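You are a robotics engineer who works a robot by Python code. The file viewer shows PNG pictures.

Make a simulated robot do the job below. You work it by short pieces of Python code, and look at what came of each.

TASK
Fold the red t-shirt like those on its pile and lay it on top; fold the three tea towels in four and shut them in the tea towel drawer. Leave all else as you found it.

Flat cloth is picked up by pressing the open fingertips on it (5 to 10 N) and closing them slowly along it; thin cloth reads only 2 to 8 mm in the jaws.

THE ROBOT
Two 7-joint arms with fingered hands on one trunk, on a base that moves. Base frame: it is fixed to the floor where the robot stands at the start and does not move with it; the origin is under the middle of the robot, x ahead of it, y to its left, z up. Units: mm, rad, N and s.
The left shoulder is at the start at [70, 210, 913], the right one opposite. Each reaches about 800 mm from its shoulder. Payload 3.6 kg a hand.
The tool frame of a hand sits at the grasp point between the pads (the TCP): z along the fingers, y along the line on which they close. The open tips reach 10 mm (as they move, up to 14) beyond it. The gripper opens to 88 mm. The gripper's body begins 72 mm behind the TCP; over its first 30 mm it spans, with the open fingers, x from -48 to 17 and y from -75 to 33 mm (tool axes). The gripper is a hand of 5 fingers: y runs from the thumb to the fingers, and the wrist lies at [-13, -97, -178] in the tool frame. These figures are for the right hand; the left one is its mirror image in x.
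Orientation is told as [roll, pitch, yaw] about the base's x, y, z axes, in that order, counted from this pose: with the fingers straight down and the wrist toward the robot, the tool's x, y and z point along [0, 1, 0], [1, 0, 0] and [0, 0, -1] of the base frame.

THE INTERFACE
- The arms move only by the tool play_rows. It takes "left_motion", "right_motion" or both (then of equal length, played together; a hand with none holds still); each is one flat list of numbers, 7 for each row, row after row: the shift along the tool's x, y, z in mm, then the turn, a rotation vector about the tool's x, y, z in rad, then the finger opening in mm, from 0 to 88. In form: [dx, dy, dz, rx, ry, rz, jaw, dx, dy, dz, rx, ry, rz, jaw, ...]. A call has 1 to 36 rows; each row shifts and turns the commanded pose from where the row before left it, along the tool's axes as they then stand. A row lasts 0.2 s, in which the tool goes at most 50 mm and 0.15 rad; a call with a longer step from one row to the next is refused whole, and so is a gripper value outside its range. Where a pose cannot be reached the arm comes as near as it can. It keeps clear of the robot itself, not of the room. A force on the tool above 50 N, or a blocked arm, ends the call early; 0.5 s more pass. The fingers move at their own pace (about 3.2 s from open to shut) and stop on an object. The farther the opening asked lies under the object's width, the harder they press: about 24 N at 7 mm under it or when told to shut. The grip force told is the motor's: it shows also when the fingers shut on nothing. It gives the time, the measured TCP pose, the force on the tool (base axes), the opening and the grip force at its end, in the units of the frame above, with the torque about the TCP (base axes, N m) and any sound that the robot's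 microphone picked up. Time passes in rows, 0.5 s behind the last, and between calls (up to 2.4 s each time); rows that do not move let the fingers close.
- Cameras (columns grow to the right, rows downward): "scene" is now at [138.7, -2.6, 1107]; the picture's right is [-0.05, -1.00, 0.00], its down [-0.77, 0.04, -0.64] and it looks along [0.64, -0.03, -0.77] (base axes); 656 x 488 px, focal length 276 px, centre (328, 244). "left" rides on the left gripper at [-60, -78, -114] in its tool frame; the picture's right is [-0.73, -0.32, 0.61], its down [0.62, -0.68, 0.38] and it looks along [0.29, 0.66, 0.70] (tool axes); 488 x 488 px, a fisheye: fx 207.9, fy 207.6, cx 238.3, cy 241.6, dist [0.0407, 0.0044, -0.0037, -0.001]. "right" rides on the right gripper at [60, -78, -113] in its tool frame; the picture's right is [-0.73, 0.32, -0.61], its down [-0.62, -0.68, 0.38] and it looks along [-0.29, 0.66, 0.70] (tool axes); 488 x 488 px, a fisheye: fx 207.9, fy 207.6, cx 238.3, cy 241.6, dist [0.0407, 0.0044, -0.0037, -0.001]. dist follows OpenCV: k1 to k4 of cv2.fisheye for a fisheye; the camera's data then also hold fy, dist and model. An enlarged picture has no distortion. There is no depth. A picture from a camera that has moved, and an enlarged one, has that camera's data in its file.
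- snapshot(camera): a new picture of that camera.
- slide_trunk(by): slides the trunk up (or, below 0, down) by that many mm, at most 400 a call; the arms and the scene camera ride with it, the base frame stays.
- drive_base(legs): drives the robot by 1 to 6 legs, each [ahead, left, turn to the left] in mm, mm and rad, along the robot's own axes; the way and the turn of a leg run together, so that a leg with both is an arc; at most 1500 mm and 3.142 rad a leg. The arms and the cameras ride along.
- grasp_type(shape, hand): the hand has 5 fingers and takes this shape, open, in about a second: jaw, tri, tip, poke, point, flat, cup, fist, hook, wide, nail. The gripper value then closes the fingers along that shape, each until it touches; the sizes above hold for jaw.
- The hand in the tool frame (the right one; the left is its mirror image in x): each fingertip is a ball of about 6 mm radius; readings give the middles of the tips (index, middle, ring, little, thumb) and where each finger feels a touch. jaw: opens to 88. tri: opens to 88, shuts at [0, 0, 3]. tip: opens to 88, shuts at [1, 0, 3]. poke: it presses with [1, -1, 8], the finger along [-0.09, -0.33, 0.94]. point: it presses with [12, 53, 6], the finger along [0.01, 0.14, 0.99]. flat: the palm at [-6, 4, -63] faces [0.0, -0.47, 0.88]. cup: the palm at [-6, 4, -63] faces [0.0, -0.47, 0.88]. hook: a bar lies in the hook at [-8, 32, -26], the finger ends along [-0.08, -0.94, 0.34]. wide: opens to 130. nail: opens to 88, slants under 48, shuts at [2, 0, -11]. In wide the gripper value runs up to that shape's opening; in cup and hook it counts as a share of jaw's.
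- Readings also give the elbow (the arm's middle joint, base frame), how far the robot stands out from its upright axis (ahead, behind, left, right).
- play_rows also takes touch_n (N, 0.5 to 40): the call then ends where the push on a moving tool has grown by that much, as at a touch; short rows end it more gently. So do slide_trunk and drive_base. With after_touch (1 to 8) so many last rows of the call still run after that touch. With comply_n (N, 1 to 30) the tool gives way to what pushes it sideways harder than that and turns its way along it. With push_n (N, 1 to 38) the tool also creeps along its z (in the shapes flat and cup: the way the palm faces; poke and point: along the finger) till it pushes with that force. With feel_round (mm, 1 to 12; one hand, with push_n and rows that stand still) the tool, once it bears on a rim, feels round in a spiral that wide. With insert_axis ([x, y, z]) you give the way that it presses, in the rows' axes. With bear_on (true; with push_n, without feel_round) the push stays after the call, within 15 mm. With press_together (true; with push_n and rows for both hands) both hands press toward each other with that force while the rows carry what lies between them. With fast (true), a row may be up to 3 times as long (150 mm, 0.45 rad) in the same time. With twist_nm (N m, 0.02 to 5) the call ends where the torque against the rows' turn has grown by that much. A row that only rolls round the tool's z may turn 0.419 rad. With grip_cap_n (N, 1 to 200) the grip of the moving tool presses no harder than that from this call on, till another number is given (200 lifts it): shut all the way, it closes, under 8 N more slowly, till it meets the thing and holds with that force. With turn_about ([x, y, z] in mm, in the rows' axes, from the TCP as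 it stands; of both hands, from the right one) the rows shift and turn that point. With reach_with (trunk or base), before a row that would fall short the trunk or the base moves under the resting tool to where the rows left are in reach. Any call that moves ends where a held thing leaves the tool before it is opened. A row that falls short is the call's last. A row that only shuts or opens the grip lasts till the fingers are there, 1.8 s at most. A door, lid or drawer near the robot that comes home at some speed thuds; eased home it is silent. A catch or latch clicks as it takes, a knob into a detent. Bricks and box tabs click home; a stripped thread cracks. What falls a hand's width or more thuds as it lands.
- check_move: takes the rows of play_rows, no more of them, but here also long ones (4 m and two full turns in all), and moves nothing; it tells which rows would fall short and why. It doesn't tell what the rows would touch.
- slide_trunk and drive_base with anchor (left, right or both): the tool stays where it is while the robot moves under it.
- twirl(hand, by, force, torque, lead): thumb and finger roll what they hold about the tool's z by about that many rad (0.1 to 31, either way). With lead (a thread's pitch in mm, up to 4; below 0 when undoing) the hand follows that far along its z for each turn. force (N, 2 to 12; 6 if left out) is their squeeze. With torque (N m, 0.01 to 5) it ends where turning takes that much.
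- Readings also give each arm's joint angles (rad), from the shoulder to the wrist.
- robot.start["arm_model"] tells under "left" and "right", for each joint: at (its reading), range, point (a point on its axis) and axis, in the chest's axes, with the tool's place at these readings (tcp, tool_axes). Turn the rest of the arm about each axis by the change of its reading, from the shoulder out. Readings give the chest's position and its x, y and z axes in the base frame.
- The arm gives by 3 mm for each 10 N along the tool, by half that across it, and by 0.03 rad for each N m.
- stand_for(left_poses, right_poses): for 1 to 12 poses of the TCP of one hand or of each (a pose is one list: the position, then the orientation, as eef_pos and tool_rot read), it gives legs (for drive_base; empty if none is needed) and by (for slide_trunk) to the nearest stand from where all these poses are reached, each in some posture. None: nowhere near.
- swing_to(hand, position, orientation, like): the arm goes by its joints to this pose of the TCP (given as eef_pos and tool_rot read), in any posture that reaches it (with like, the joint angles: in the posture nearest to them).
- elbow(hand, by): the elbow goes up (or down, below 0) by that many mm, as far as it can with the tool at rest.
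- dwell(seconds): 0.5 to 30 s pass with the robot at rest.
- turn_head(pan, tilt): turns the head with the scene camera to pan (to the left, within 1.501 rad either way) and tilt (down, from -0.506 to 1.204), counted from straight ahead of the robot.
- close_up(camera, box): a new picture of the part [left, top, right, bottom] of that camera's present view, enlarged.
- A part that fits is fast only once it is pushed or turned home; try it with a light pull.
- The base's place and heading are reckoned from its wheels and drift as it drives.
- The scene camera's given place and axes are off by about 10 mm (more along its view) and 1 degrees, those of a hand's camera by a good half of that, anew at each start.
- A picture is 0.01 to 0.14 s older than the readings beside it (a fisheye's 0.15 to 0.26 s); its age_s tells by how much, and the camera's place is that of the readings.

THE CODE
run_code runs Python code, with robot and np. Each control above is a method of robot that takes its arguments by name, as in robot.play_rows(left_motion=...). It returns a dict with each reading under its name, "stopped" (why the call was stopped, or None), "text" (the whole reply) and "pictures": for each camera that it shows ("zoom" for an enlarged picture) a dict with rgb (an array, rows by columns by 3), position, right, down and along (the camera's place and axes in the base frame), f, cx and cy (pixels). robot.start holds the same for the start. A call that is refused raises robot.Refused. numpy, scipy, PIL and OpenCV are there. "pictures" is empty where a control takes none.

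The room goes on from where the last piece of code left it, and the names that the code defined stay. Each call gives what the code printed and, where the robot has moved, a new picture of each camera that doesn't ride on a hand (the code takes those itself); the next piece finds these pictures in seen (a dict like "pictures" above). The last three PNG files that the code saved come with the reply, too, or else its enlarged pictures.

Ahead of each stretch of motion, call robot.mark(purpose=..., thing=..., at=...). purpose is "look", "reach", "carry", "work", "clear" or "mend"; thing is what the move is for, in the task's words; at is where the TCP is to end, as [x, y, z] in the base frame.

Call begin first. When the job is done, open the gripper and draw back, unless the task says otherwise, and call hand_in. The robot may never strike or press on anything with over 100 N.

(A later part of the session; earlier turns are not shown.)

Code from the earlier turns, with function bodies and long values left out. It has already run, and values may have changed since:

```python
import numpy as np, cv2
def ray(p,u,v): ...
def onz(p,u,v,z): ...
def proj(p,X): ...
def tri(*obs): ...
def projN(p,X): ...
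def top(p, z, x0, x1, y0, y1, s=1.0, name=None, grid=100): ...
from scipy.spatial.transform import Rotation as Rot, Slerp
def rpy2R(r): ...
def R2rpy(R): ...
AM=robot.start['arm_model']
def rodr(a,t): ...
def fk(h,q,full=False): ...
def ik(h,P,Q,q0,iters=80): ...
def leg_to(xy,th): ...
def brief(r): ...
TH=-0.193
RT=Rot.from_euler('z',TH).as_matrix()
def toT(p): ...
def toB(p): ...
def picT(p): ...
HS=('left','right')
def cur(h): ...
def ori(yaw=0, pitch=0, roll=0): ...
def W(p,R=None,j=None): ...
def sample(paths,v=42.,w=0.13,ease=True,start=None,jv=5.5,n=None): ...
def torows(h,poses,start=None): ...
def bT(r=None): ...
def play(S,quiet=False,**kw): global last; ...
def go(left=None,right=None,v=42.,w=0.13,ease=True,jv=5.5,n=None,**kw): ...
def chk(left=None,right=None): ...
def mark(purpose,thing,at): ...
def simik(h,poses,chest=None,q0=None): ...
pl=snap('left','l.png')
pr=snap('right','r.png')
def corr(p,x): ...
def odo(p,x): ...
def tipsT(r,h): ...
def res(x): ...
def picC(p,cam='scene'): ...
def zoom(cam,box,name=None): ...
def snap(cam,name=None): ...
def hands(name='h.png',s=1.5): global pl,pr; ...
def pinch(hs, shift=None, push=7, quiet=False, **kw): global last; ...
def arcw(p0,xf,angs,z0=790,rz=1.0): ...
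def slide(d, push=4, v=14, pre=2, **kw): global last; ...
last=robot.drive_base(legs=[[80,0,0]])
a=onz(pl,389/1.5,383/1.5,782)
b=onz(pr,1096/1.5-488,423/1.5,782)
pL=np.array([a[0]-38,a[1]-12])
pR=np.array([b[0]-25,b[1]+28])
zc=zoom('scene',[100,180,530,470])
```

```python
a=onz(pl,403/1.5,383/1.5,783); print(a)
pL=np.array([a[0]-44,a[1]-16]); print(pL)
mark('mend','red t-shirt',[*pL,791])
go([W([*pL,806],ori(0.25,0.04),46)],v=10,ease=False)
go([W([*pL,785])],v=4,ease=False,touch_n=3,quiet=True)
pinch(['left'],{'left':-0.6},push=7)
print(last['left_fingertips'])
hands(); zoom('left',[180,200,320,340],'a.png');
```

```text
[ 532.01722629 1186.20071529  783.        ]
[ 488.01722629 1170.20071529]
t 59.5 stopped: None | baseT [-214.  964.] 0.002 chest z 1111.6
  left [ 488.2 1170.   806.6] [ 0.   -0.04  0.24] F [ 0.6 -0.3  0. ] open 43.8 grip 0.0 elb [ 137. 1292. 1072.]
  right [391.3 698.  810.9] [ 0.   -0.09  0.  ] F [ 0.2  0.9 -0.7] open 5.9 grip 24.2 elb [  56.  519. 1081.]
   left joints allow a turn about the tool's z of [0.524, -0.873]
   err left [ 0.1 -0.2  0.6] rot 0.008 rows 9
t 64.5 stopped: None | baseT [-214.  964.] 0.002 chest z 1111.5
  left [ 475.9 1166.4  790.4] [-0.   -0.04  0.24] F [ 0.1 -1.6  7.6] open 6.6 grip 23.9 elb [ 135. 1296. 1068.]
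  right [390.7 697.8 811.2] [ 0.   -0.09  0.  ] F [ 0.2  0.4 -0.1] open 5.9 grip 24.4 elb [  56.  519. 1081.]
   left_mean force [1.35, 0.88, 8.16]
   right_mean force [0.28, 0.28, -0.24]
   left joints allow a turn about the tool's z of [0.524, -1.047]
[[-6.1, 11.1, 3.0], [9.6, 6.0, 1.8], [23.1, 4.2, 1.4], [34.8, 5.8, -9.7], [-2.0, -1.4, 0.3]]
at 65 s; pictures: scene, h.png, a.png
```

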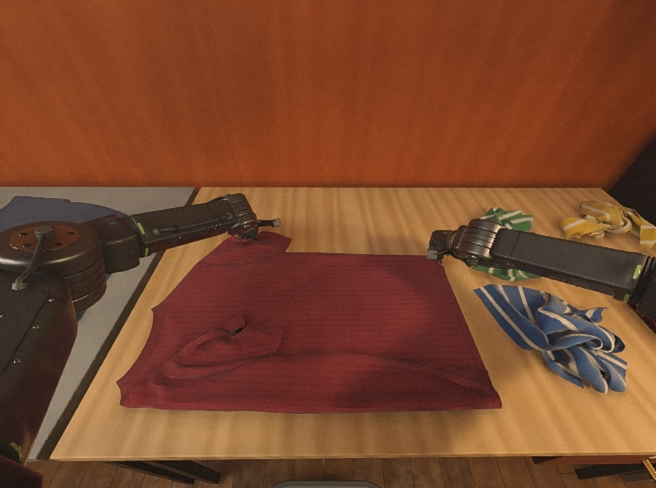

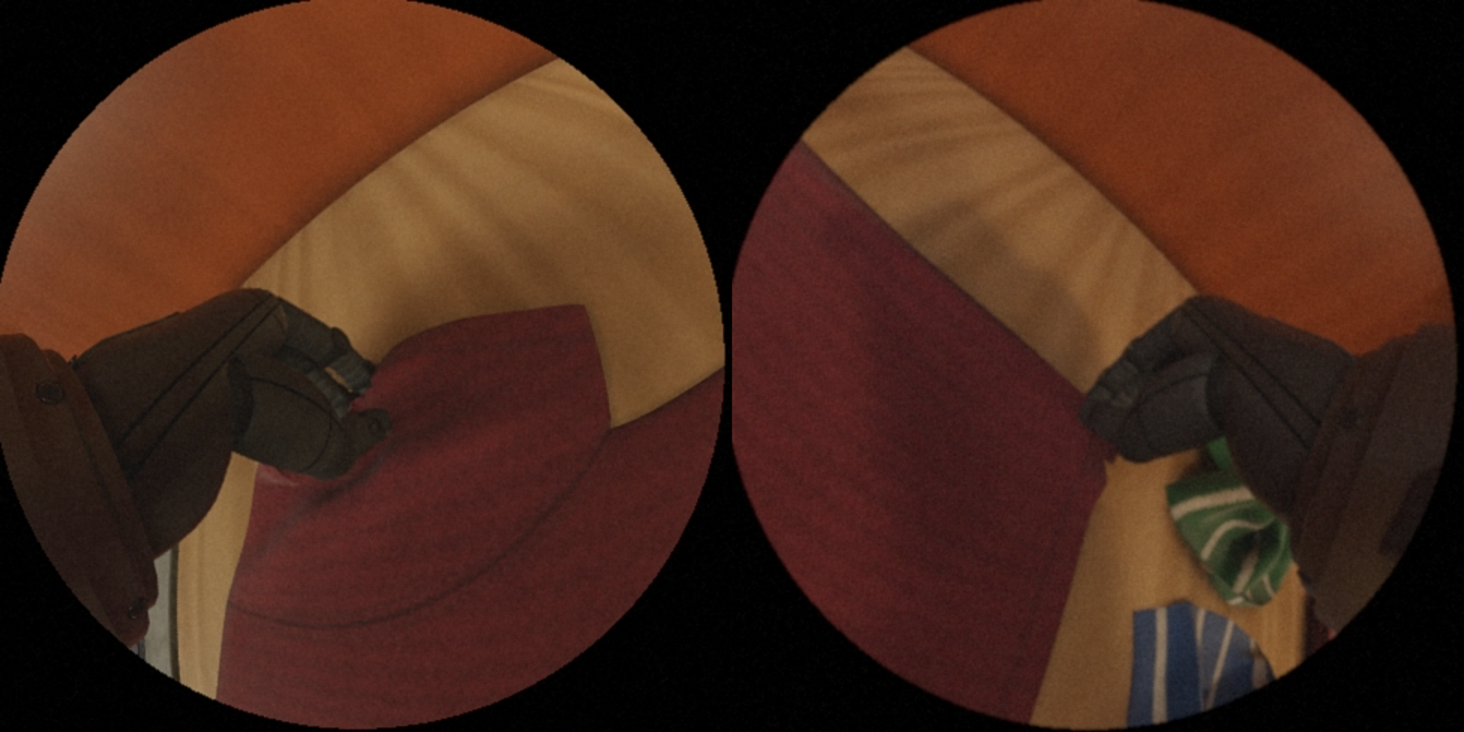

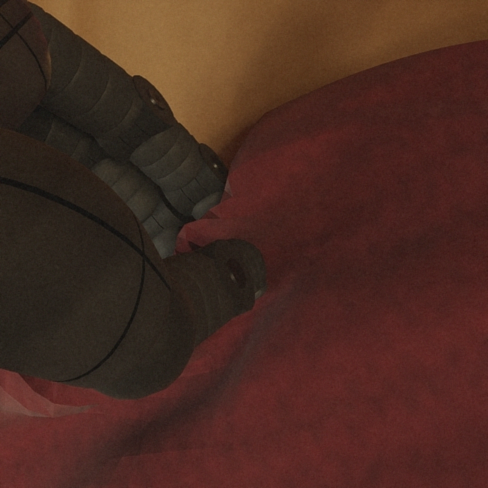

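```python
LW=[W([450,1167,845],ori(0.2,0.1)),W([400,1167,895],ori(0.1,0.2)),W([334,1167,912],ori(0,0.3)),W([275,1167,878],ori(-0.15,0.45)),W([225,1167,822],ori(-0.25,0.55))]
RW=[W([385,698,822],ori(0,0.15)),W([362,698,842],ori(0,0.25)),W([334,698,850],ori(0,0.4)),W([305,698,836],ori(0,0.5)),W([280,698,810],ori(0,0.6))]
q=chk(LW,RW)
if 'fall short' not in q['text']:
    mark('work','red t-shirt',[225,1167,822])
    go(LW,RW,v=22)
    hands(); zc=zoom('scene',[100,200,530,470],'a.png'); top(zc,788,-50,600,550,1450,0.9,'c.png');
```

```text
right hand would fall short: row 3, 4, 5 (row 3: joint 5 at its end (1 is at the shoulder); short by 11.0 mm and 0.052 rad; another posture of the arm reaches the last pose; with reach_with the robot looks for a place from which the rows are in reach)
left fingertips at the last pose, as now bent (base frame): [[1032.0, 1069.0, 822.0], [1031.0, 1081.0, 822.0], [1036.0, 1094.0, 821.0], [1037.0, 1107.0, 831.0], [1020.0, 1074.0, 820.0]]
right fingertips at the last pose, as now bent (base frame): [[1000.0, 603.0, 814.0], [992.0, 595.0, 812.0], [986.0, 582.0, 812.0], [980.0, 570.0, 822.0], [988.0, 607.0, 813.0]]
at 65 s; pictures: scene
```

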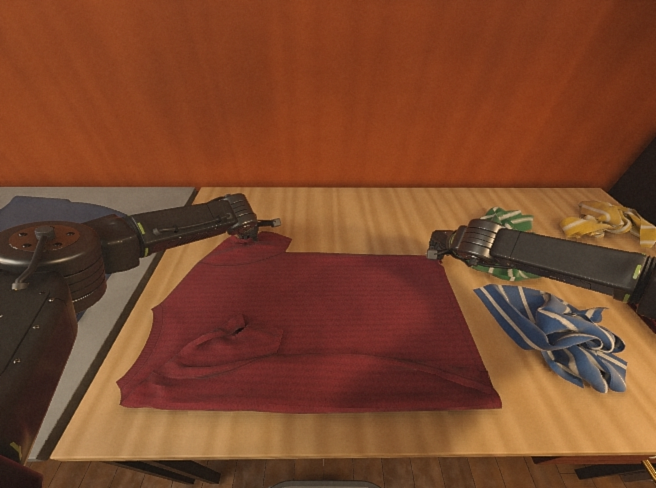

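```python
for pm,ym in ((0.5,0.3),(0.4,0.25),(0.3,0.2),(0.2,0.15)):
    RW=[W(p,ori(ym*f,0.1+(pm-0.1)*f)) for p,f in zip([[385,698,822],[362,698,842],[334,698,850],[305,698,836],[280,698,810]],[0.1,0.3,0.55,0.8,1])]
    q=robot.check_move(right_motion=torows('right',[(p,R,0) for p,R,j in RW])); print(pm,ym,q['text'].split('\n')[0])
    if 'fall short' not in q['text']: break
if 'fall short' not in q['text']:
    mark('work','red t-shirt',[225,1167,822])
    go(LW,RW,v=22)
    hands(); zc=zoom('scene',[100,200,530,470],'a.png'); top(zc,788,-50,600,550,1450,0.9,'c.png');
```

```text
0.5 0.3 every row is in reach
t 68.8 stopped: None | baseT [-214.  964.] 0.002 chest z 1111.6
  left [ 224.3 1167.6  819.3] [ 0.   -0.54 -0.25] F [ 0.7 -1.2 -1.9] open 1.0 grip 23.2 elb [ -45. 1460. 1062.]
  right [280.7 698.4 810.1] [ 0.  -0.5  0.3] F [ 0.8 -0.4  0.6] open 5.6 grip 24.1 elb [-130.  489.  951.]
   left joints allow a turn about the tool's z of [4.538, -0.524]
   right joints allow a turn about the tool's z of [0.349, -0.349]
   err left [-0.7  0.6 -2.7] rot 0.007 rows 17
   err right [0.7 0.4 0.1] rot 0.004 rows 17
at 69 s; pictures: scene, h.png, a.png, c.png
```

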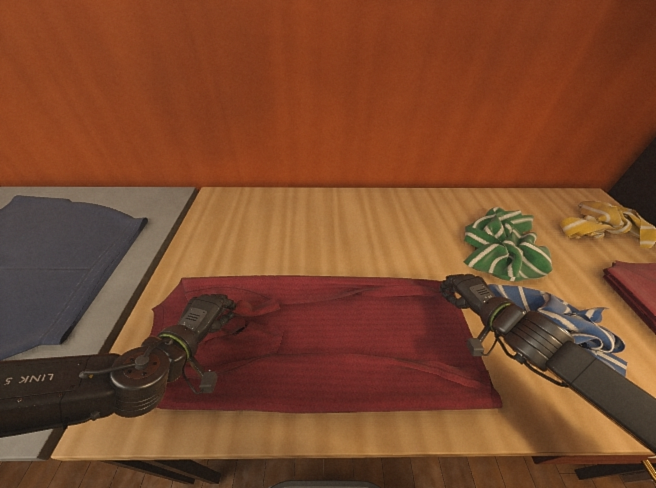

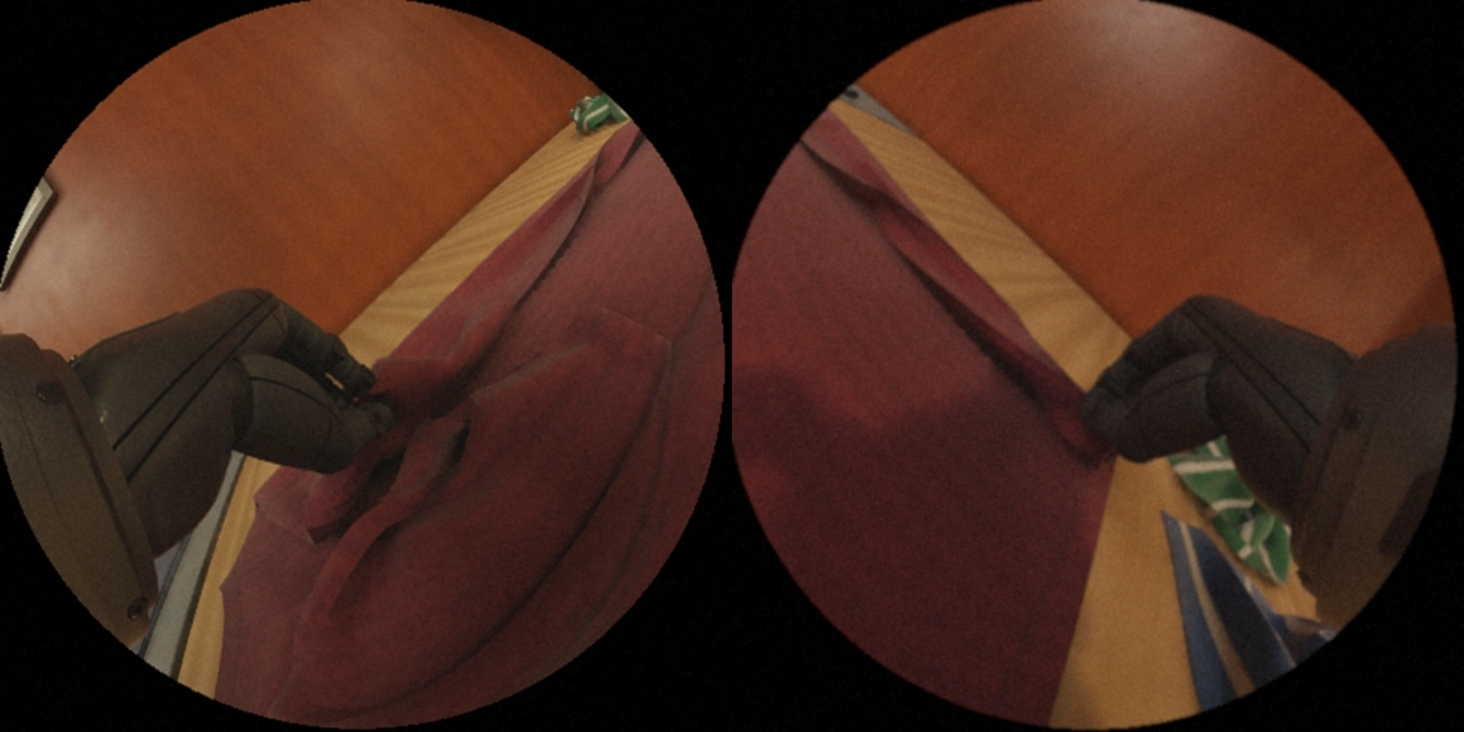

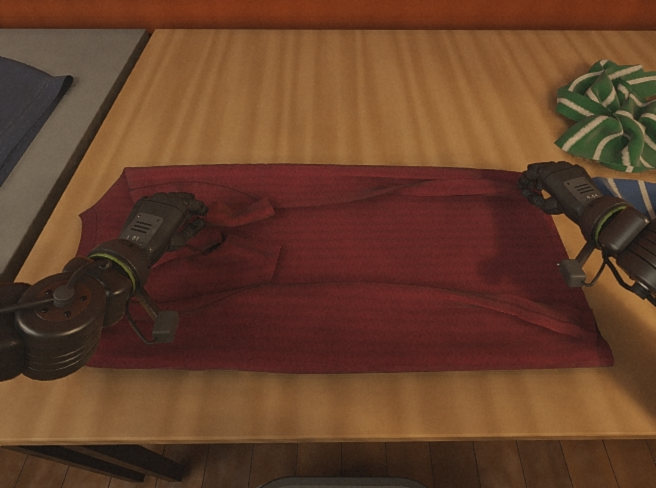

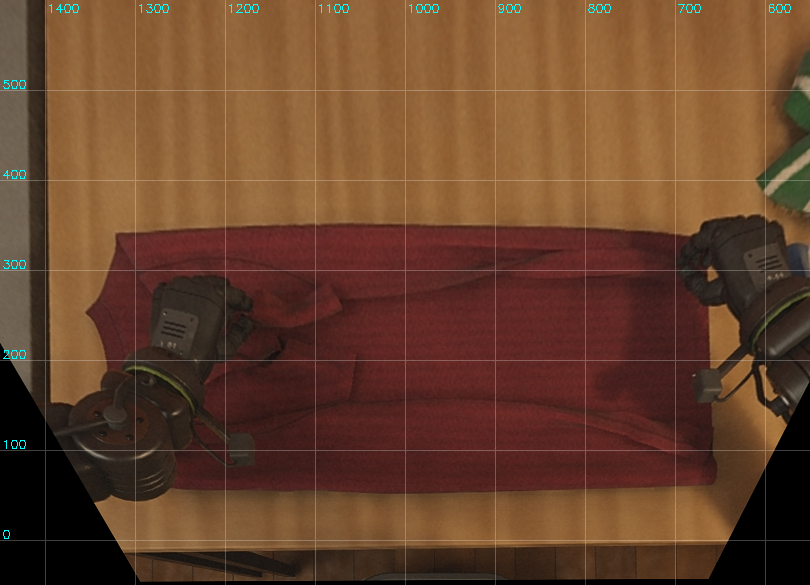

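```python
LW=[W([200,1167,814],ori(-0.3,0.45),0),W([193,1167,815],ori(-0.35,0.35),22),W([150,1169,812],ori(-0.5,0.1),26),W([150,1190,860],ori(-0.7,0.0),44)]
RW=[W([274,698,808],ori(0.3,0.45),0),W([266,698,808],ori(0.3,0.3),22),W([215,698,805],ori(0.3,0.03),26),W([200,700,860],ori(0.4,0),44)]
q=chk(LW,RW)
if 'fall short' not in q['text']:
    mark('clear','red t-shirt',[150,1190,860])
    go(LW,RW,v=[12,5,12,25])
    hands(); zc=zoom('scene',[100,200,530,470],'a.png'); top(zc,790,-50,600,550,1450,0.9,'c.png');
```

```text
every row is in reach
left fingertips at the last pose, as now bent (base frame): [[956.0, 1100.0, 856.0], [962.0, 1115.0, 859.0], [972.0, 1124.0, 859.0], [983.0, 1130.0, 870.0], [949.0, 1108.0, 860.0]]
right fingertips at the last pose, as now bent (base frame): [[921.0, 625.0, 855.0], [917.0, 614.0, 858.0], [917.0, 600.0, 860.0], [921.0, 589.0, 870.0], [910.0, 624.0, 861.0]]
t 72.6 stopped: None | baseT [-214.  964.] 0.002 chest z 1112.1
  left [ 150.  1189.3  860. ] [ 0.  -0.  -0.7] F [-0.4 -0.5  0.5] open 43.0 grip 0.0 elb [-104. 1477. 1104.]
  right [199.3 700.  859.4] [ 0.   -0.    0.41] F [-0.1  0.3 -0.6] open 42.3 grip 0.0 elb [-103.  454. 1046.]
   left joints allow a turn about the tool's z of [3.665, 0.0]
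   right joints allow a turn about the tool's z of [0.524, -0.175]
   err left [-0.  -0.7  0. ] rot 0.003 rows 15
   err right [-0.7  0.  -0.6] rot 0.007 rows 15
at 73 s; pictures: scene, h.png, a.png, c.png
```

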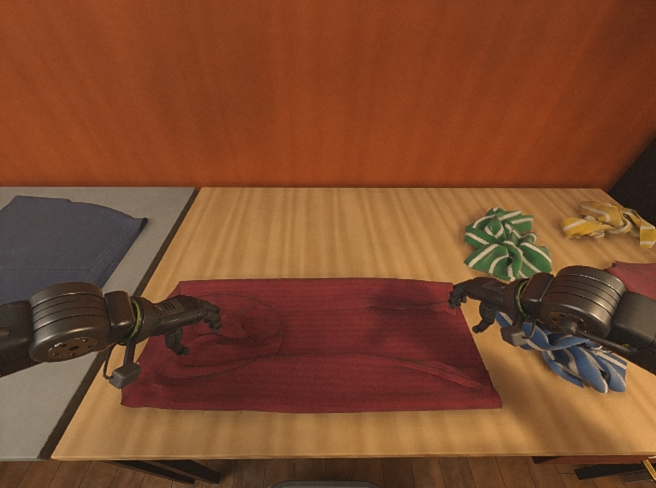

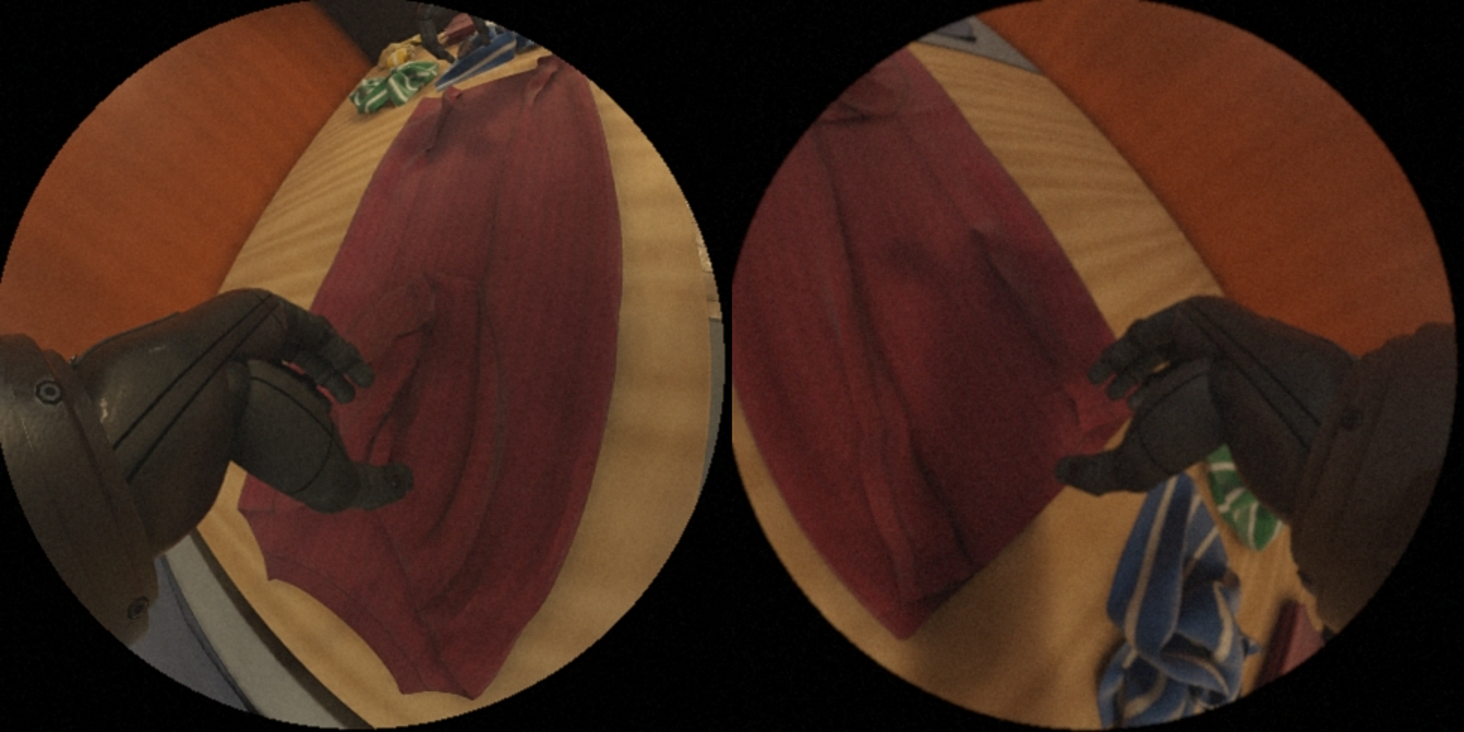

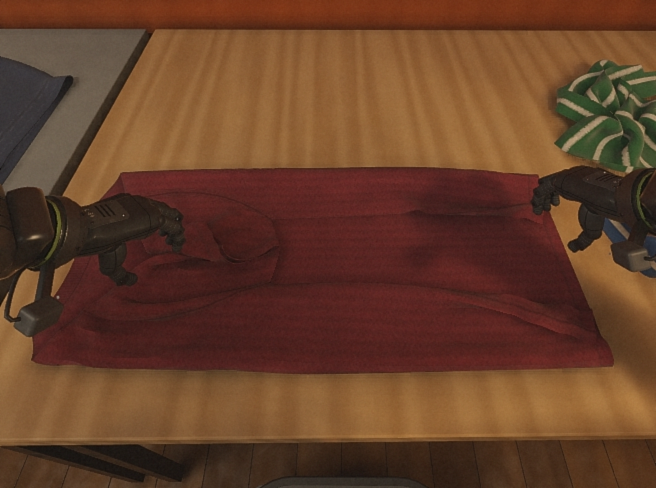

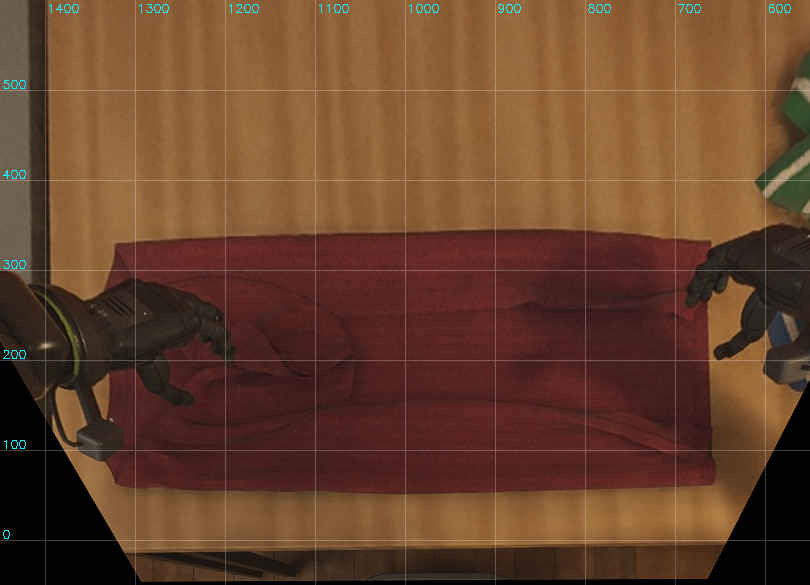

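```python
def margin(h,q):
    lo,hi=np.array(AM[h]['range']).T; return np.minimum(q-lo,hi-q)
def trace(h,wps,q0,label='',verbose=True):
    # wps: list of (posT, R, chestT, heading)
    q=np.array(q0,float); prev=None; worst=0
    for p,R,C,th in wps:
        A=Rot.from_euler('z',th).as_matrix(); P=A.T@(np.array(p,float)-np.array(C,float)); Q=A.T@R
        if prev is None: q,e=ik(h,P,Q,q,200)
        else:
            sl=Slerp([0,1],Rot.from_matrix([prev[1],Q]))
            for s in np.linspace(0,1,6)[1:]: q,e=ik(h,prev[0]+s*(P-prev[0]),sl(s).as_matrix(),q,40)
        prev=(P,Q); worst=max(worst,e)
        el=A@fk(h,q,True)[2][3]+C
        if verbose: print(label,h,np.round(p),'err',round(e,1),'q',q.round(2),'elb',el.round(0))
    return worst,q
qn=np.array([1.6,1.0,-2.0,1.8,0.8,-0.8,1.05]); qf=np.array(last['right_joint angles']); print(qf,last['left_joint angles'])
for bx,by0,by1 in ((-260,1150,760),):
    C0=[bx,by0,1112];C1=[bx,by1,1112]
    L=[([298,1298,840],ori(-1.45),C0,0),([298,1298,792],ori(-1.45),C0,0),([298,1260,930],ori(-1.45,-0.1),C0,0),([298,1180,1010],ori(-1.45,-0.2),C0,0),([298,790,1010],ori(-1.45,-0.2),C1,0),([298,700,815],ori(-1.45,-0.45),C1,0),([298,640,815],ori(-1.45,-0.1),C1,0)]
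    R=[([82,1298,840],ori(1.45),C0,0),([82,1298,792],ori(1.45),C0,0),([82,1260,930],ori(1.45,0.2),C0,0),([82,1180,1010],ori(1.45,0.4),C0,0),([82,790,1010],ori(1.45,0.4),C1,0),([82,700,815],ori(1.45,0.6),C1,0),([82,640,815],ori(1.45,0.1),C1,0)]
    trace('left',L,last['left_joint angles']); trace('right',R,qn,'nat'); trace('right',R,qf,'flip')
```

```text
[ 0.216  1.365 -0.417  2.34  -2.152  0.99  -2.623] [1.677, 1.534, -2.0, 2.464, 1.086, -0.749, 0.377]
 left [ 298 1298  840] err 0.1 q [ 1.51  0.72 -1.79  1.36  2.16 -0.92 -1.07] elb [  56. 1541. 1092.]
 left [ 298 1298  792] err 0.1 q [ 1.41  0.69 -1.79  1.29  2.16 -0.86 -1.15] elb [  59. 1532. 1067.]
 left [ 298 1260  930] err 0.0 q [ 1.73  0.63 -1.82  1.41  2.12 -1.04 -0.83] elb [  70. 1517. 1149.]
 left [ 298 1180 1010] err 0.0 q [ 1.88  0.37 -1.8   1.26  2.15 -1.19 -0.65] elb [  92. 1443. 1199.]
 left [ 298  790 1010] err 0.0 q [ 1.88  0.37 -1.8   1.26  2.15 -1.19 -0.65] elb [  92. 1053. 1199.]
 left [298 700 815] err 0.2 q [ 1.56 -0.11 -2.    0.82  1.99 -1.09 -0.61] elb [ 110.  910. 1099.]
 left [298 640 815] err 0.0 q [ 1.48 -0.04 -1.86  0.9   2.04 -0.84 -0.69] elb [ 111.  929. 1078.]
nat right [  82 1298  840] err 0.2 q [ 1.65  0.11 -1.95  1.92  1.15 -0.61  0.59] elb [ 116.  931. 1127.]
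nat right [  82 1298  792] err 0.2 q [ 1.54  0.09 -2.01  1.86  1.02 -0.58  0.61] elb [ 115.  936. 1091.]
nat right [  82 1260  930] err 0.0 q [ 1.78  0.39 -1.86  2.16  1.16 -0.51  0.6 ] elb [  98.  848. 1164.]
nat right [  82 1180 1010] err 0.2 q [ 1.96  0.8  -1.89  2.36  1.59 -0.32  0.17] elb [  28.  738. 1193.]
nat right [  82  790 1010] err 0.2 q [ 1.96  0.8  -1.89  2.36  1.59 -0.32  0.17] elb [  28.  348. 1193.]
nat right [ 82 700 815] err 0.1 q [ 1.69  0.89 -2.52  2.15  0.98  0.41  0.07] elb [  14.  320. 1113.]
nat right [ 82 640 815] err 0.2 q [ 1.95  0.95 -2.54  2.28 -1.41  0.22  2.62] elb [  -4.  309. 1161.]
flip right [  82 1298  840] err 0.2 q [ 1.    0.17 -1.35  1.92 -2.18  1.21 -2.97] elb [ 70. 916. 951.]
flip right [  82 1298  792] err 0.2 q [ 0.99  0.19 -1.47  1.86 -2.23  1.06 -2.97] elb [ 66. 909. 947.]
flip right [  82 1260  930] err 0.0 q [ 1.12  0.37 -1.24  2.16 -2.03  1.1  -2.91] elb [ 78. 852. 991.]
flip right [  82 1180 1010] err 0.3 q [ 1.72  0.83 -1.63  2.36 -1.61  0.49 -2.97] elb [  34.  732. 1144.]
flip right [  82  790 1010] err 0.3 q [ 1.72  0.83 -1.63  2.36 -1.61  0.49 -2.97] elb [  34.  342. 1144.]
flip right [ 82 700 815] err 0.1 q [ 1.63  0.94 -2.44  2.15 -2.28 -0.37 -2.97] elb [   5.  312. 1102.]
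flip right [ 82 640 815] err 16.4 q [ 1.93  0.92 -2.54  2.34 -2.1   0.22 -2.97] elb [   1.  313. 1160.]
at 73 s; pictures: none, as the robot has not moved
```

```python
def qfor(h,p,R,q0,C=None,th=None):
    if C is None:
        C=toT(last['chest position']); th=last['robot x, y, heading'][2]-TH
    A=Rot.from_euler('z',th).as_matrix(); return ik(h,A.T@(np.array(p,float)-C),A.T@R,q0,300)
def swingsim(h,qa,qb,C):
    sg=1 if h=='right' else -1
    for s in np.linspace(0,1,9):
        P,Q,pts,_=fk(h,qa+s*(qb-qa),True)
        print(round(s,2),'tcp',(P+C).round(0),'cam',(P+Q@[60*sg,-78,-113]+C).round(0),'z',Q[:,2].round(2),'wrist',(pts[5]+C).round(0))
C0=np.array([-260,1150,1112.])
qb,e=qfor('right',[82,1240,900],ori(1.45),[1.75,0.4,-1.9,2.1,1.15,-0.55,0.6],C0,0); print(qb.round(2),e)
swingsim('right',np.array(last['right_joint angles']),qb,C0)
```

```text
[ 1.84  0.31 -1.94  2.12  1.34 -0.6   0.49] 0.036174093835206624
0.0 tcp [151. 888. 861.] cam [ 55. 912. 973.] z [ 0.  0. -1.] wrist [  66.  837. 1038.]
0.12 tcp [ 127. 1016.  904.] cam [  77.  963. 1035.] z [-0.26  0.67 -0.69] wrist [  81.  864. 1031.]
0.25 tcp [ 116. 1100.  992.] cam [ 121.  982. 1085.] z [-0.37  0.93 -0.02] wrist [  97.  902. 1032.]
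0.38 tcp [ 127. 1147. 1072.] cam [ 171. 1005. 1090.] z [-0.16  0.82  0.55] wrist [ 108.  948. 1039.]
0.5 tcp [ 151. 1188. 1108.] cam [ 194. 1053. 1059.] z [0.27 0.67 0.69] wrist [ 113.  997. 1052.]
0.62 tcp [ 165. 1238. 1092.] cam [ 169. 1108. 1018.] z [0.64 0.69 0.35] wrist [ 110. 1045. 1065.]
0.75 tcp [ 153. 1279. 1034.] cam [ 109. 1142.  993.] z [ 0.68  0.69 -0.26] wrist [ 100. 1087. 1075.]
0.88 tcp [ 119. 1283.  960.] cam [  48. 1155.  995.] z [ 0.41  0.44 -0.8 ] wrist [  90. 1121. 1079.]
1.0 tcp [  82. 1240.  900.] cam [  13. 1170. 1013.] z [-0.  0. -1.] wrist [  83. 1142. 1078.]
at 73 s; pictures: none, as the robot has not moved
```

```python
def baseT():
    b=last['robot x, y, heading']; return np.r_[toT(b[:2]+[0])[:2],b[2]-TH]
def drive(*targets,**kw):
    global last
    legs=[]; x,y,h=last['robot x, y, heading']
    for t in targets:
        P=toB([t[0],t[1],0])[:2]; th=t[2]+TH
        d=np.array([[np.cos(h),np.sin(h)],[-np.sin(h),np.cos(h)]])@(P-[x,y]); a=th-h
        if abs(a)>1e-4:
            V=np.array([[np.sin(a),-(1-np.cos(a))],[1-np.cos(a),np.sin(a)]])/a; d=np.linalg.solve(V,d)
        legs.append([float(d[0]),float(d[1]),float(a)]); x,y,h=P[0],P[1],th
    last=robot.drive_base(legs=legs,**kw); bT()
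def swing(h,p,R,like):
    global last
    last=robot.swing_to(hand=h,position=[float(a) for a in toB(p)],orientation=[float(a) for a in R2rpy(RT@R)],like=[float(a) for a in like]); bT()
mark('reach','red t-shirt',[298,1298,830])
drive((-260,1150,0))
go(left=[W([230,1340,880],ori(-1.1)),W([298,1300,835],ori(-1.45,0.03),44)])
mark('reach','red t-shirt',[82,1285,860])
swing('right',[82,1285,860],ori(1.45,0.03),qb)
print(last['right_joint angles'],last['left_joint angles'])
hands(); zc=zoom('scene',[150,200,656,488],'a.png'); top(zc,788,-50,600,600,1450,0.9,'c.png');
```

```text
t 74.8 stopped: None | baseT [-259. 1145.] 0.0 chest z 1112.1
  left [ 104.1 1372.9  860. ] [ 0.  -0.  -0.7] F [ 0.  -0.1 -0.1] open 43.0 grip 0.0 elb [-151. 1661. 1104.]
  right [154.8 883.5 859.8] [0.   0.   0.41] F [ 0.4  0.1 -0.8] open 42.3 grip 0.1 elb [-147.  637. 1045.]
t 76.8 stopped: None | baseT [-259. 1145.] 0.0 chest z 1114.7
  left [ 297.4 1299.5  835.8] [-0.   -0.03 -1.45] F [-0.3  0.1  0.6] open 43.4 grip 0.1 elb [  49. 1546. 1081.]
  right [154.5 883.5 859.9] [0.   0.   0.41] F [ 0.  -0.2 -0.6] open 42.3 grip 0.0 elb [-147.  637. 1048.]
   left joints allow a turn about the tool's z of [0.698, -0.524]
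   err left [-0.6 -0.5  0.8] rot 0.003 rows 7
t 80.4 stopped: None | baseT [-259. 1145.] 0.0 chest z 1112.3
  left [ 297.8 1301.1  835. ] [ 0.   -0.03 -1.45] F [-0.2  0.5  0.3] open 43.4 grip 0.1 elb [  49. 1546. 1082.]
  right [  82.1 1286.1  859.9] [-0.   -0.03  1.45] F [ 0.2 -0.1 -0.4] open 42.7 grip 0.0 elb [ 118.  910. 1138.]
[1.688, 0.166, -1.927, 1.998, 1.127, -0.616, 0.632] [1.464, 0.764, -1.728, 1.388, 2.138, -0.925, -1.087]
at 80 s; pictures: scene, h.png, a.png, c.png
```

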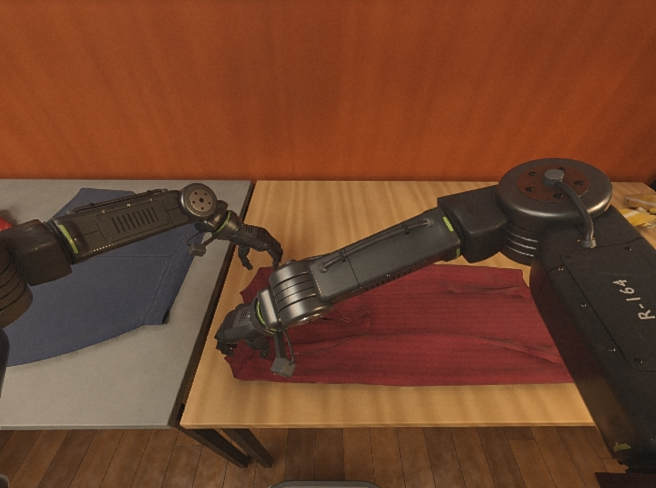

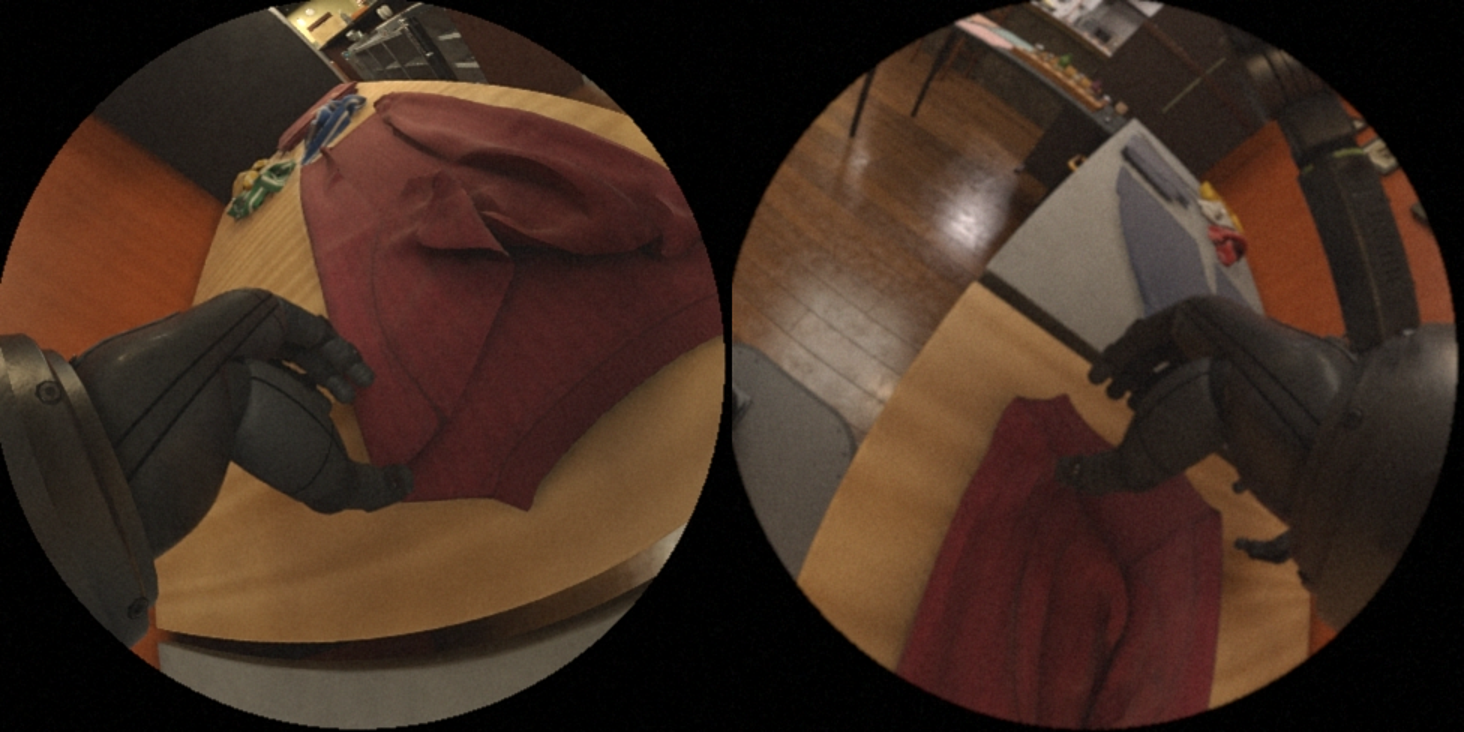

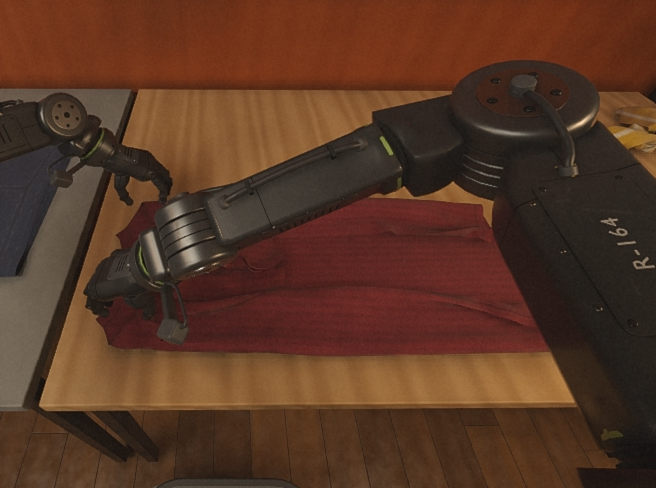

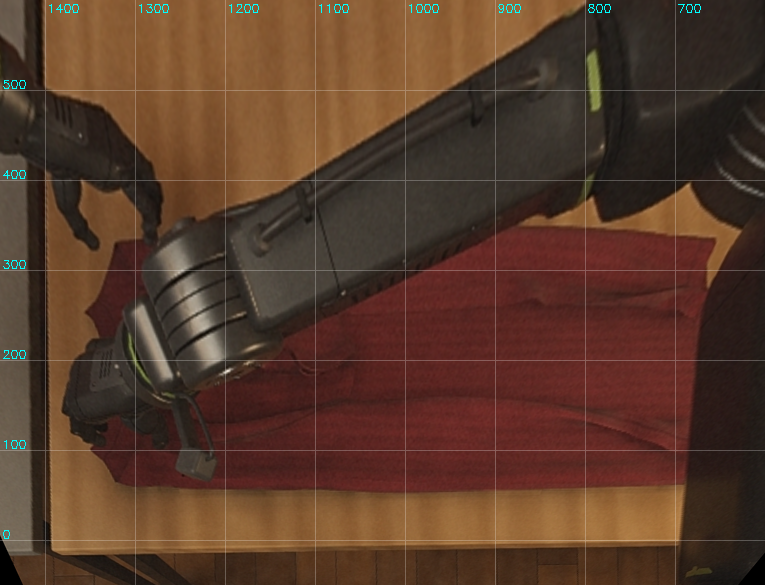

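```python
print(onz(pl,529/1.5,511/1.5,783),onz(pl,410/1.5,500/1.5,785),onz(pr,1012/1.5-488,399/1.5,787),onz(pr,1067/1.5-488,394/1.5,784))
go([W([299,1299,808],None,44)],[W([82,1297,808],None,44)],v=20)
go([W([299,1299,785])],[W([82,1297,785])],v=4,ease=False,touch_n=3)
pinch(HS,{'left':1,'right':-0.7},push=8)
print(last['left_fingertips'],last['right_fingertips'])
hands()
```

```text
[ 257.9129138  1356.23534116  783.        ] [ 315.16708668 1325.61454302  785.        ] [  62.24563565 1313.97474417  787.        ] [ 102.23192916 1345.14071645  784.        ]
t 82.4 stopped: None | baseT [-259. 1145.] 0.0 chest z 1112.3
  left [ 299.1 1297.6  808. ] [ 0.   -0.03 -1.45] F [ 0.  -0.1  0.5] open 43.4 grip 0.0 elb [  53. 1540. 1067.]
  right [  81.8 1296.1  808.4] [-0.   -0.03  1.45] F [ 0.3 -0.1 -0.1] open 42.7 grip 0.1 elb [ 118.  924. 1095.]
   left joints allow a turn about the tool's z of [0.698, -0.524]
   right joints allow a turn about the tool's z of [1.571, -0.175]
   err left [ 0.1 -1.4  0. ] rot 0.0 rows 4
   err right [-0.2 -0.9  0.4] rot 0.0 rows 4
t 84.2 stopped: stopped in row 6 (right hand): the force on the tool changed by as much as was asked; the commanded pose now lies on the row's line, as far along as the tool got | baseT [-259. 1145.] 0.0 chest z 1111.1
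  left [ 299.6 1298.1  793.7] [ 0.   -0.03 -1.45] F [-0.2  0.7  1.4] open 43.8 grip 0.1 elb [  54. 1536. 1062.]
  right [  82.1 1296.6  794.4] [-0.   -0.03  1.45] F [0.3 0.1 0.9] open 43.8 grip 0.0 elb [ 118.  926. 1083.]
   left joints allow a turn about the tool's z of [0.698, -0.524]
   right joints allow a turn about the tool's z of [1.571, -0.175]
   stopped in row 6 (right hand) the force on the tool changed by as much as was asked; the commanded pose now lies on the row's line, as far along as the tool got
   err left [ 0.6 -0.9  8.7] rot 0.002 rows 6
   err right [ 0.1 -0.4  9.4] rot 0.003 rows 6
t 87.3 stopped: None | baseT [-259. 1145.] 0.0 chest z 1111.3
  left [ 302.5 1278.   792.3] [ 0.   -0.03 -1.45] F [2.3 1.  8.5] open 7.0 grip 24.1 elb [  62. 1524. 1059.]
  right [  79.9 1283.1  791.1] [-0.   -0.04  1.45] F [0.3 2.8 9.1] open 9.4 grip 24.1 elb [ 116.  911. 1078.]
   left_mean force [1.63, 1.47, 8.74]
   right_mean force [0.92, 2.7, 8.89]
   left joints allow a turn about the tool's z of [0.698, -0.524]
   right joints allow a turn about the tool's z of [1.571, -0.175]
[[-11.0, 8.5, 2.6], [7.9, 9.4, 2.6], [22.3, 5.2, 0.2], [36.4, 7.3, -10.0], [-5.6, -1.5, -1.2]] [[5.6, 11.6, 3.1], [-8.8, 11.9, 2.5], [-23.1, 5.9, -0.3], [-36.0, 7.0, -10.6], [2.1, 1.0, -2.4]]
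at 88 s; pictures: scene, h.png
```

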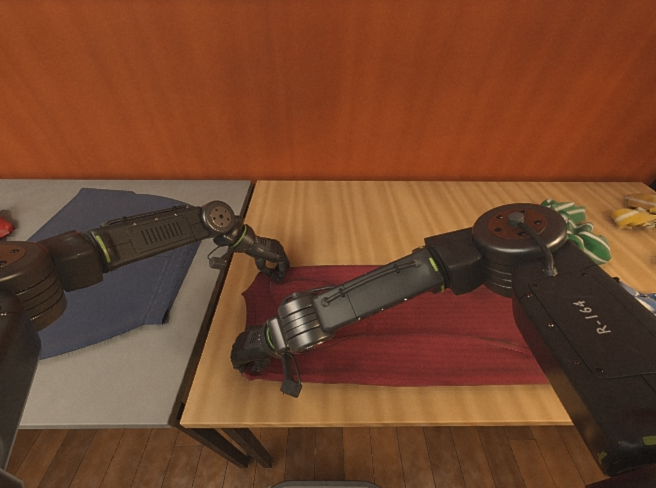

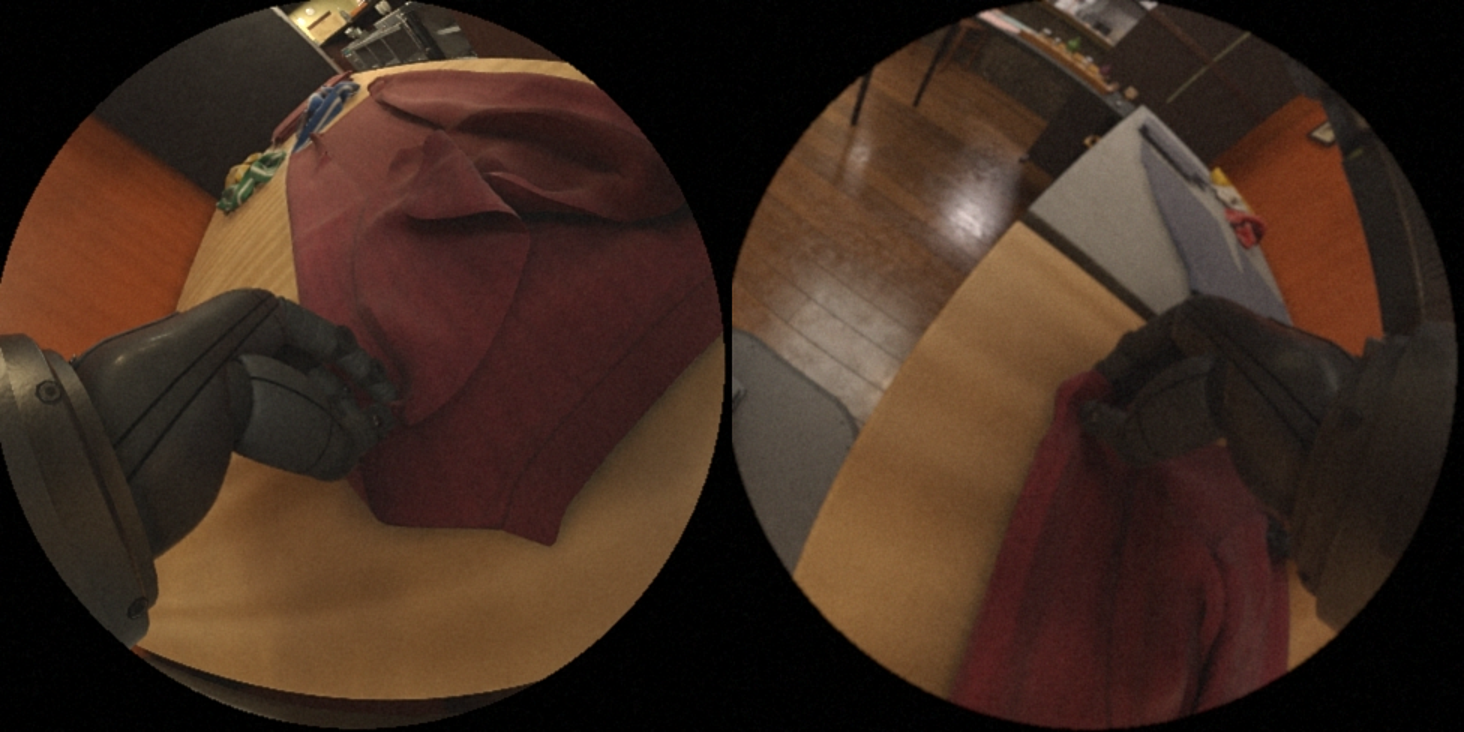

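```python
mark('work','red t-shirt',[302,1255,890])
go([W([302,1272,840],ori(-1.45,0)),W([302,1255,890],ori(-1.45,-0.05))],[W([80,1276,840],ori(1.45,0.08)),W([80,1258,890],ori(1.45,0.15))],v=22)
hands(); zc=zoom('scene',[170,200,420,400],'a.png')
```

```text
t 90.2 stopped: None | baseT [-259. 1145.] 0.0 chest z 1111.0
  left [ 301.8 1255.2  886.1] [-0.    0.05 -1.45] F [0.2 0.1 0. ] open 0.0 grip 23.4 elb [  71. 1519. 1117.]
  right [  80.6 1257.7  886.6] [ 0.   -0.14  1.45] F [ 0.5 -0.2 -1. ] open 3.1 grip 23.4 elb [ 108.  858. 1136.]
   left joints allow a turn about the tool's z of [0.698, -2.793]
   right joints allow a turn about the tool's z of [2.269, -0.175]
   err left [-0.2  0.2 -3.9] rot 0.003 rows 6
   err right [ 0.6 -0.3 -3.4] rot 0.01 rows 6
at 91 s; pictures: scene, h.png, a.png
```

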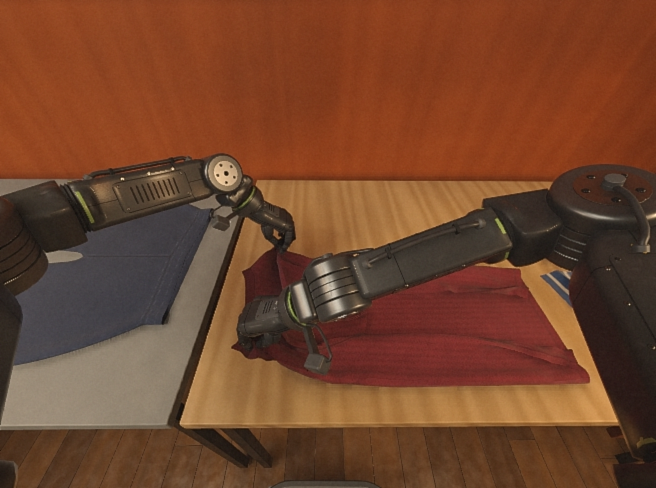

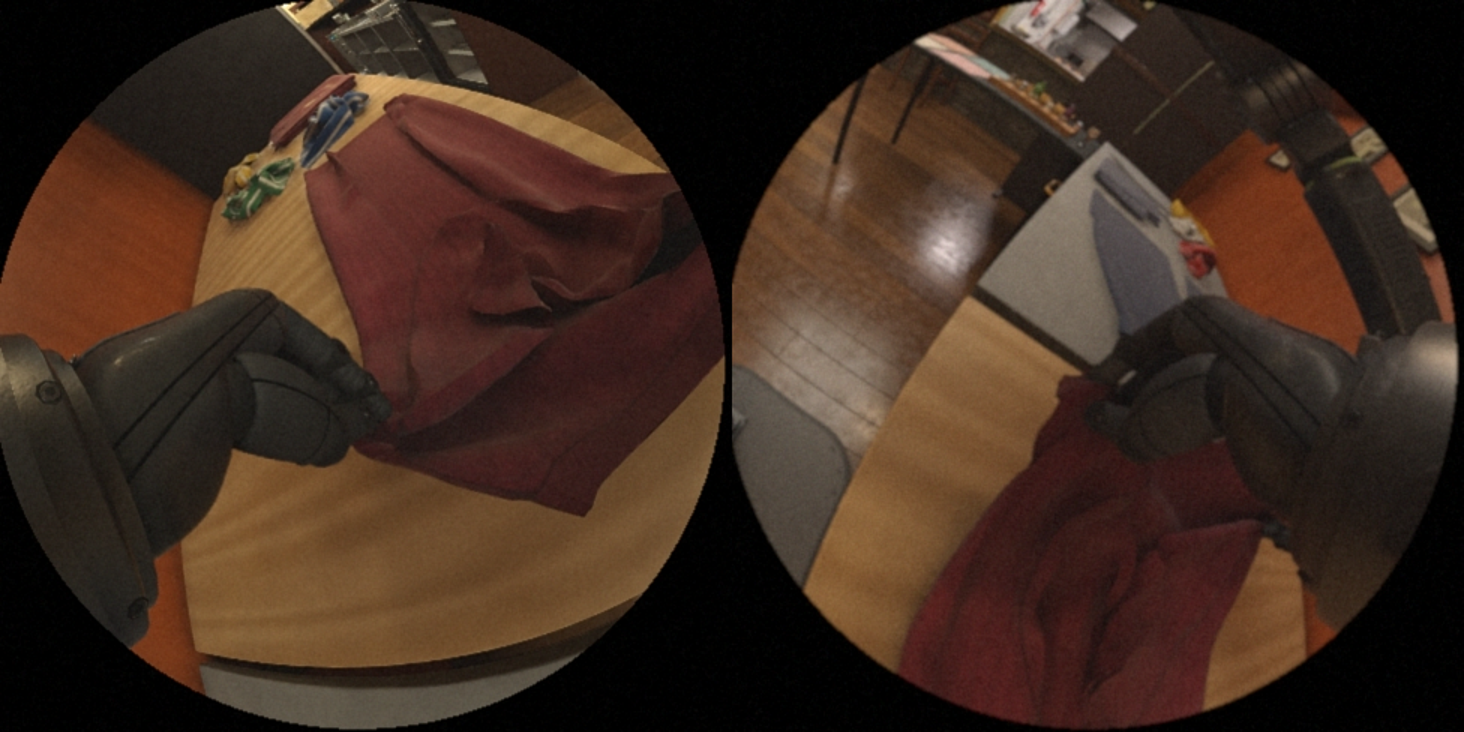

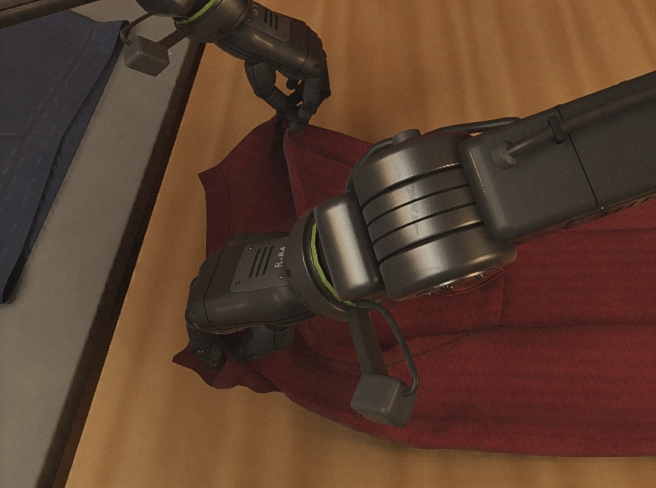

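```python
mark('mend','red t-shirt',[300,1299,812])
go([W([304,1274,840],ori(-1.45,0)),W([304,1281,800],ori(-1.45,0.03),0),W([302,1299,801],ori(-1.45,0.08),40),W([300,1299,822],ori(-1.45,0.12),50)],
   [W([80,1276,840],ori(1.45,0.08)),W([80,1283,802],ori(1.45,0.04)),W([80,1283,802]),W([80,1283,802])],v=22)
hands(); zc=zoom('scene',[190,220,370,380],'a.png')
```

```text
t 94.5 stopped: None | baseT [-259. 1145.] 0.0 chest z 1111.4
  left [ 299.5 1299.   822.1] [-0.   -0.12 -1.45] F [-0.6 -0.1  0.4] open 50.0 grip 0.0 elb [  45. 1548. 1061.]
  right [  80.3 1283.6  801.4] [ 0.   -0.05  1.45] F [ 0.2  0.1 -0.1] open 3.1 grip 24.0 elb [ 116.  907. 1081.]
   left joints allow a turn about the tool's z of [0.698, -0.524]
   right joints allow a turn about the tool's z of [1.571, -0.175]
   err left [-0.5 -0.   0.1] rot 0.004 rows 15
   err right [ 0.3  0.6 -0.6] rot 0.007 rows 15
at 95 s; pictures: scene, h.png, a.png
```

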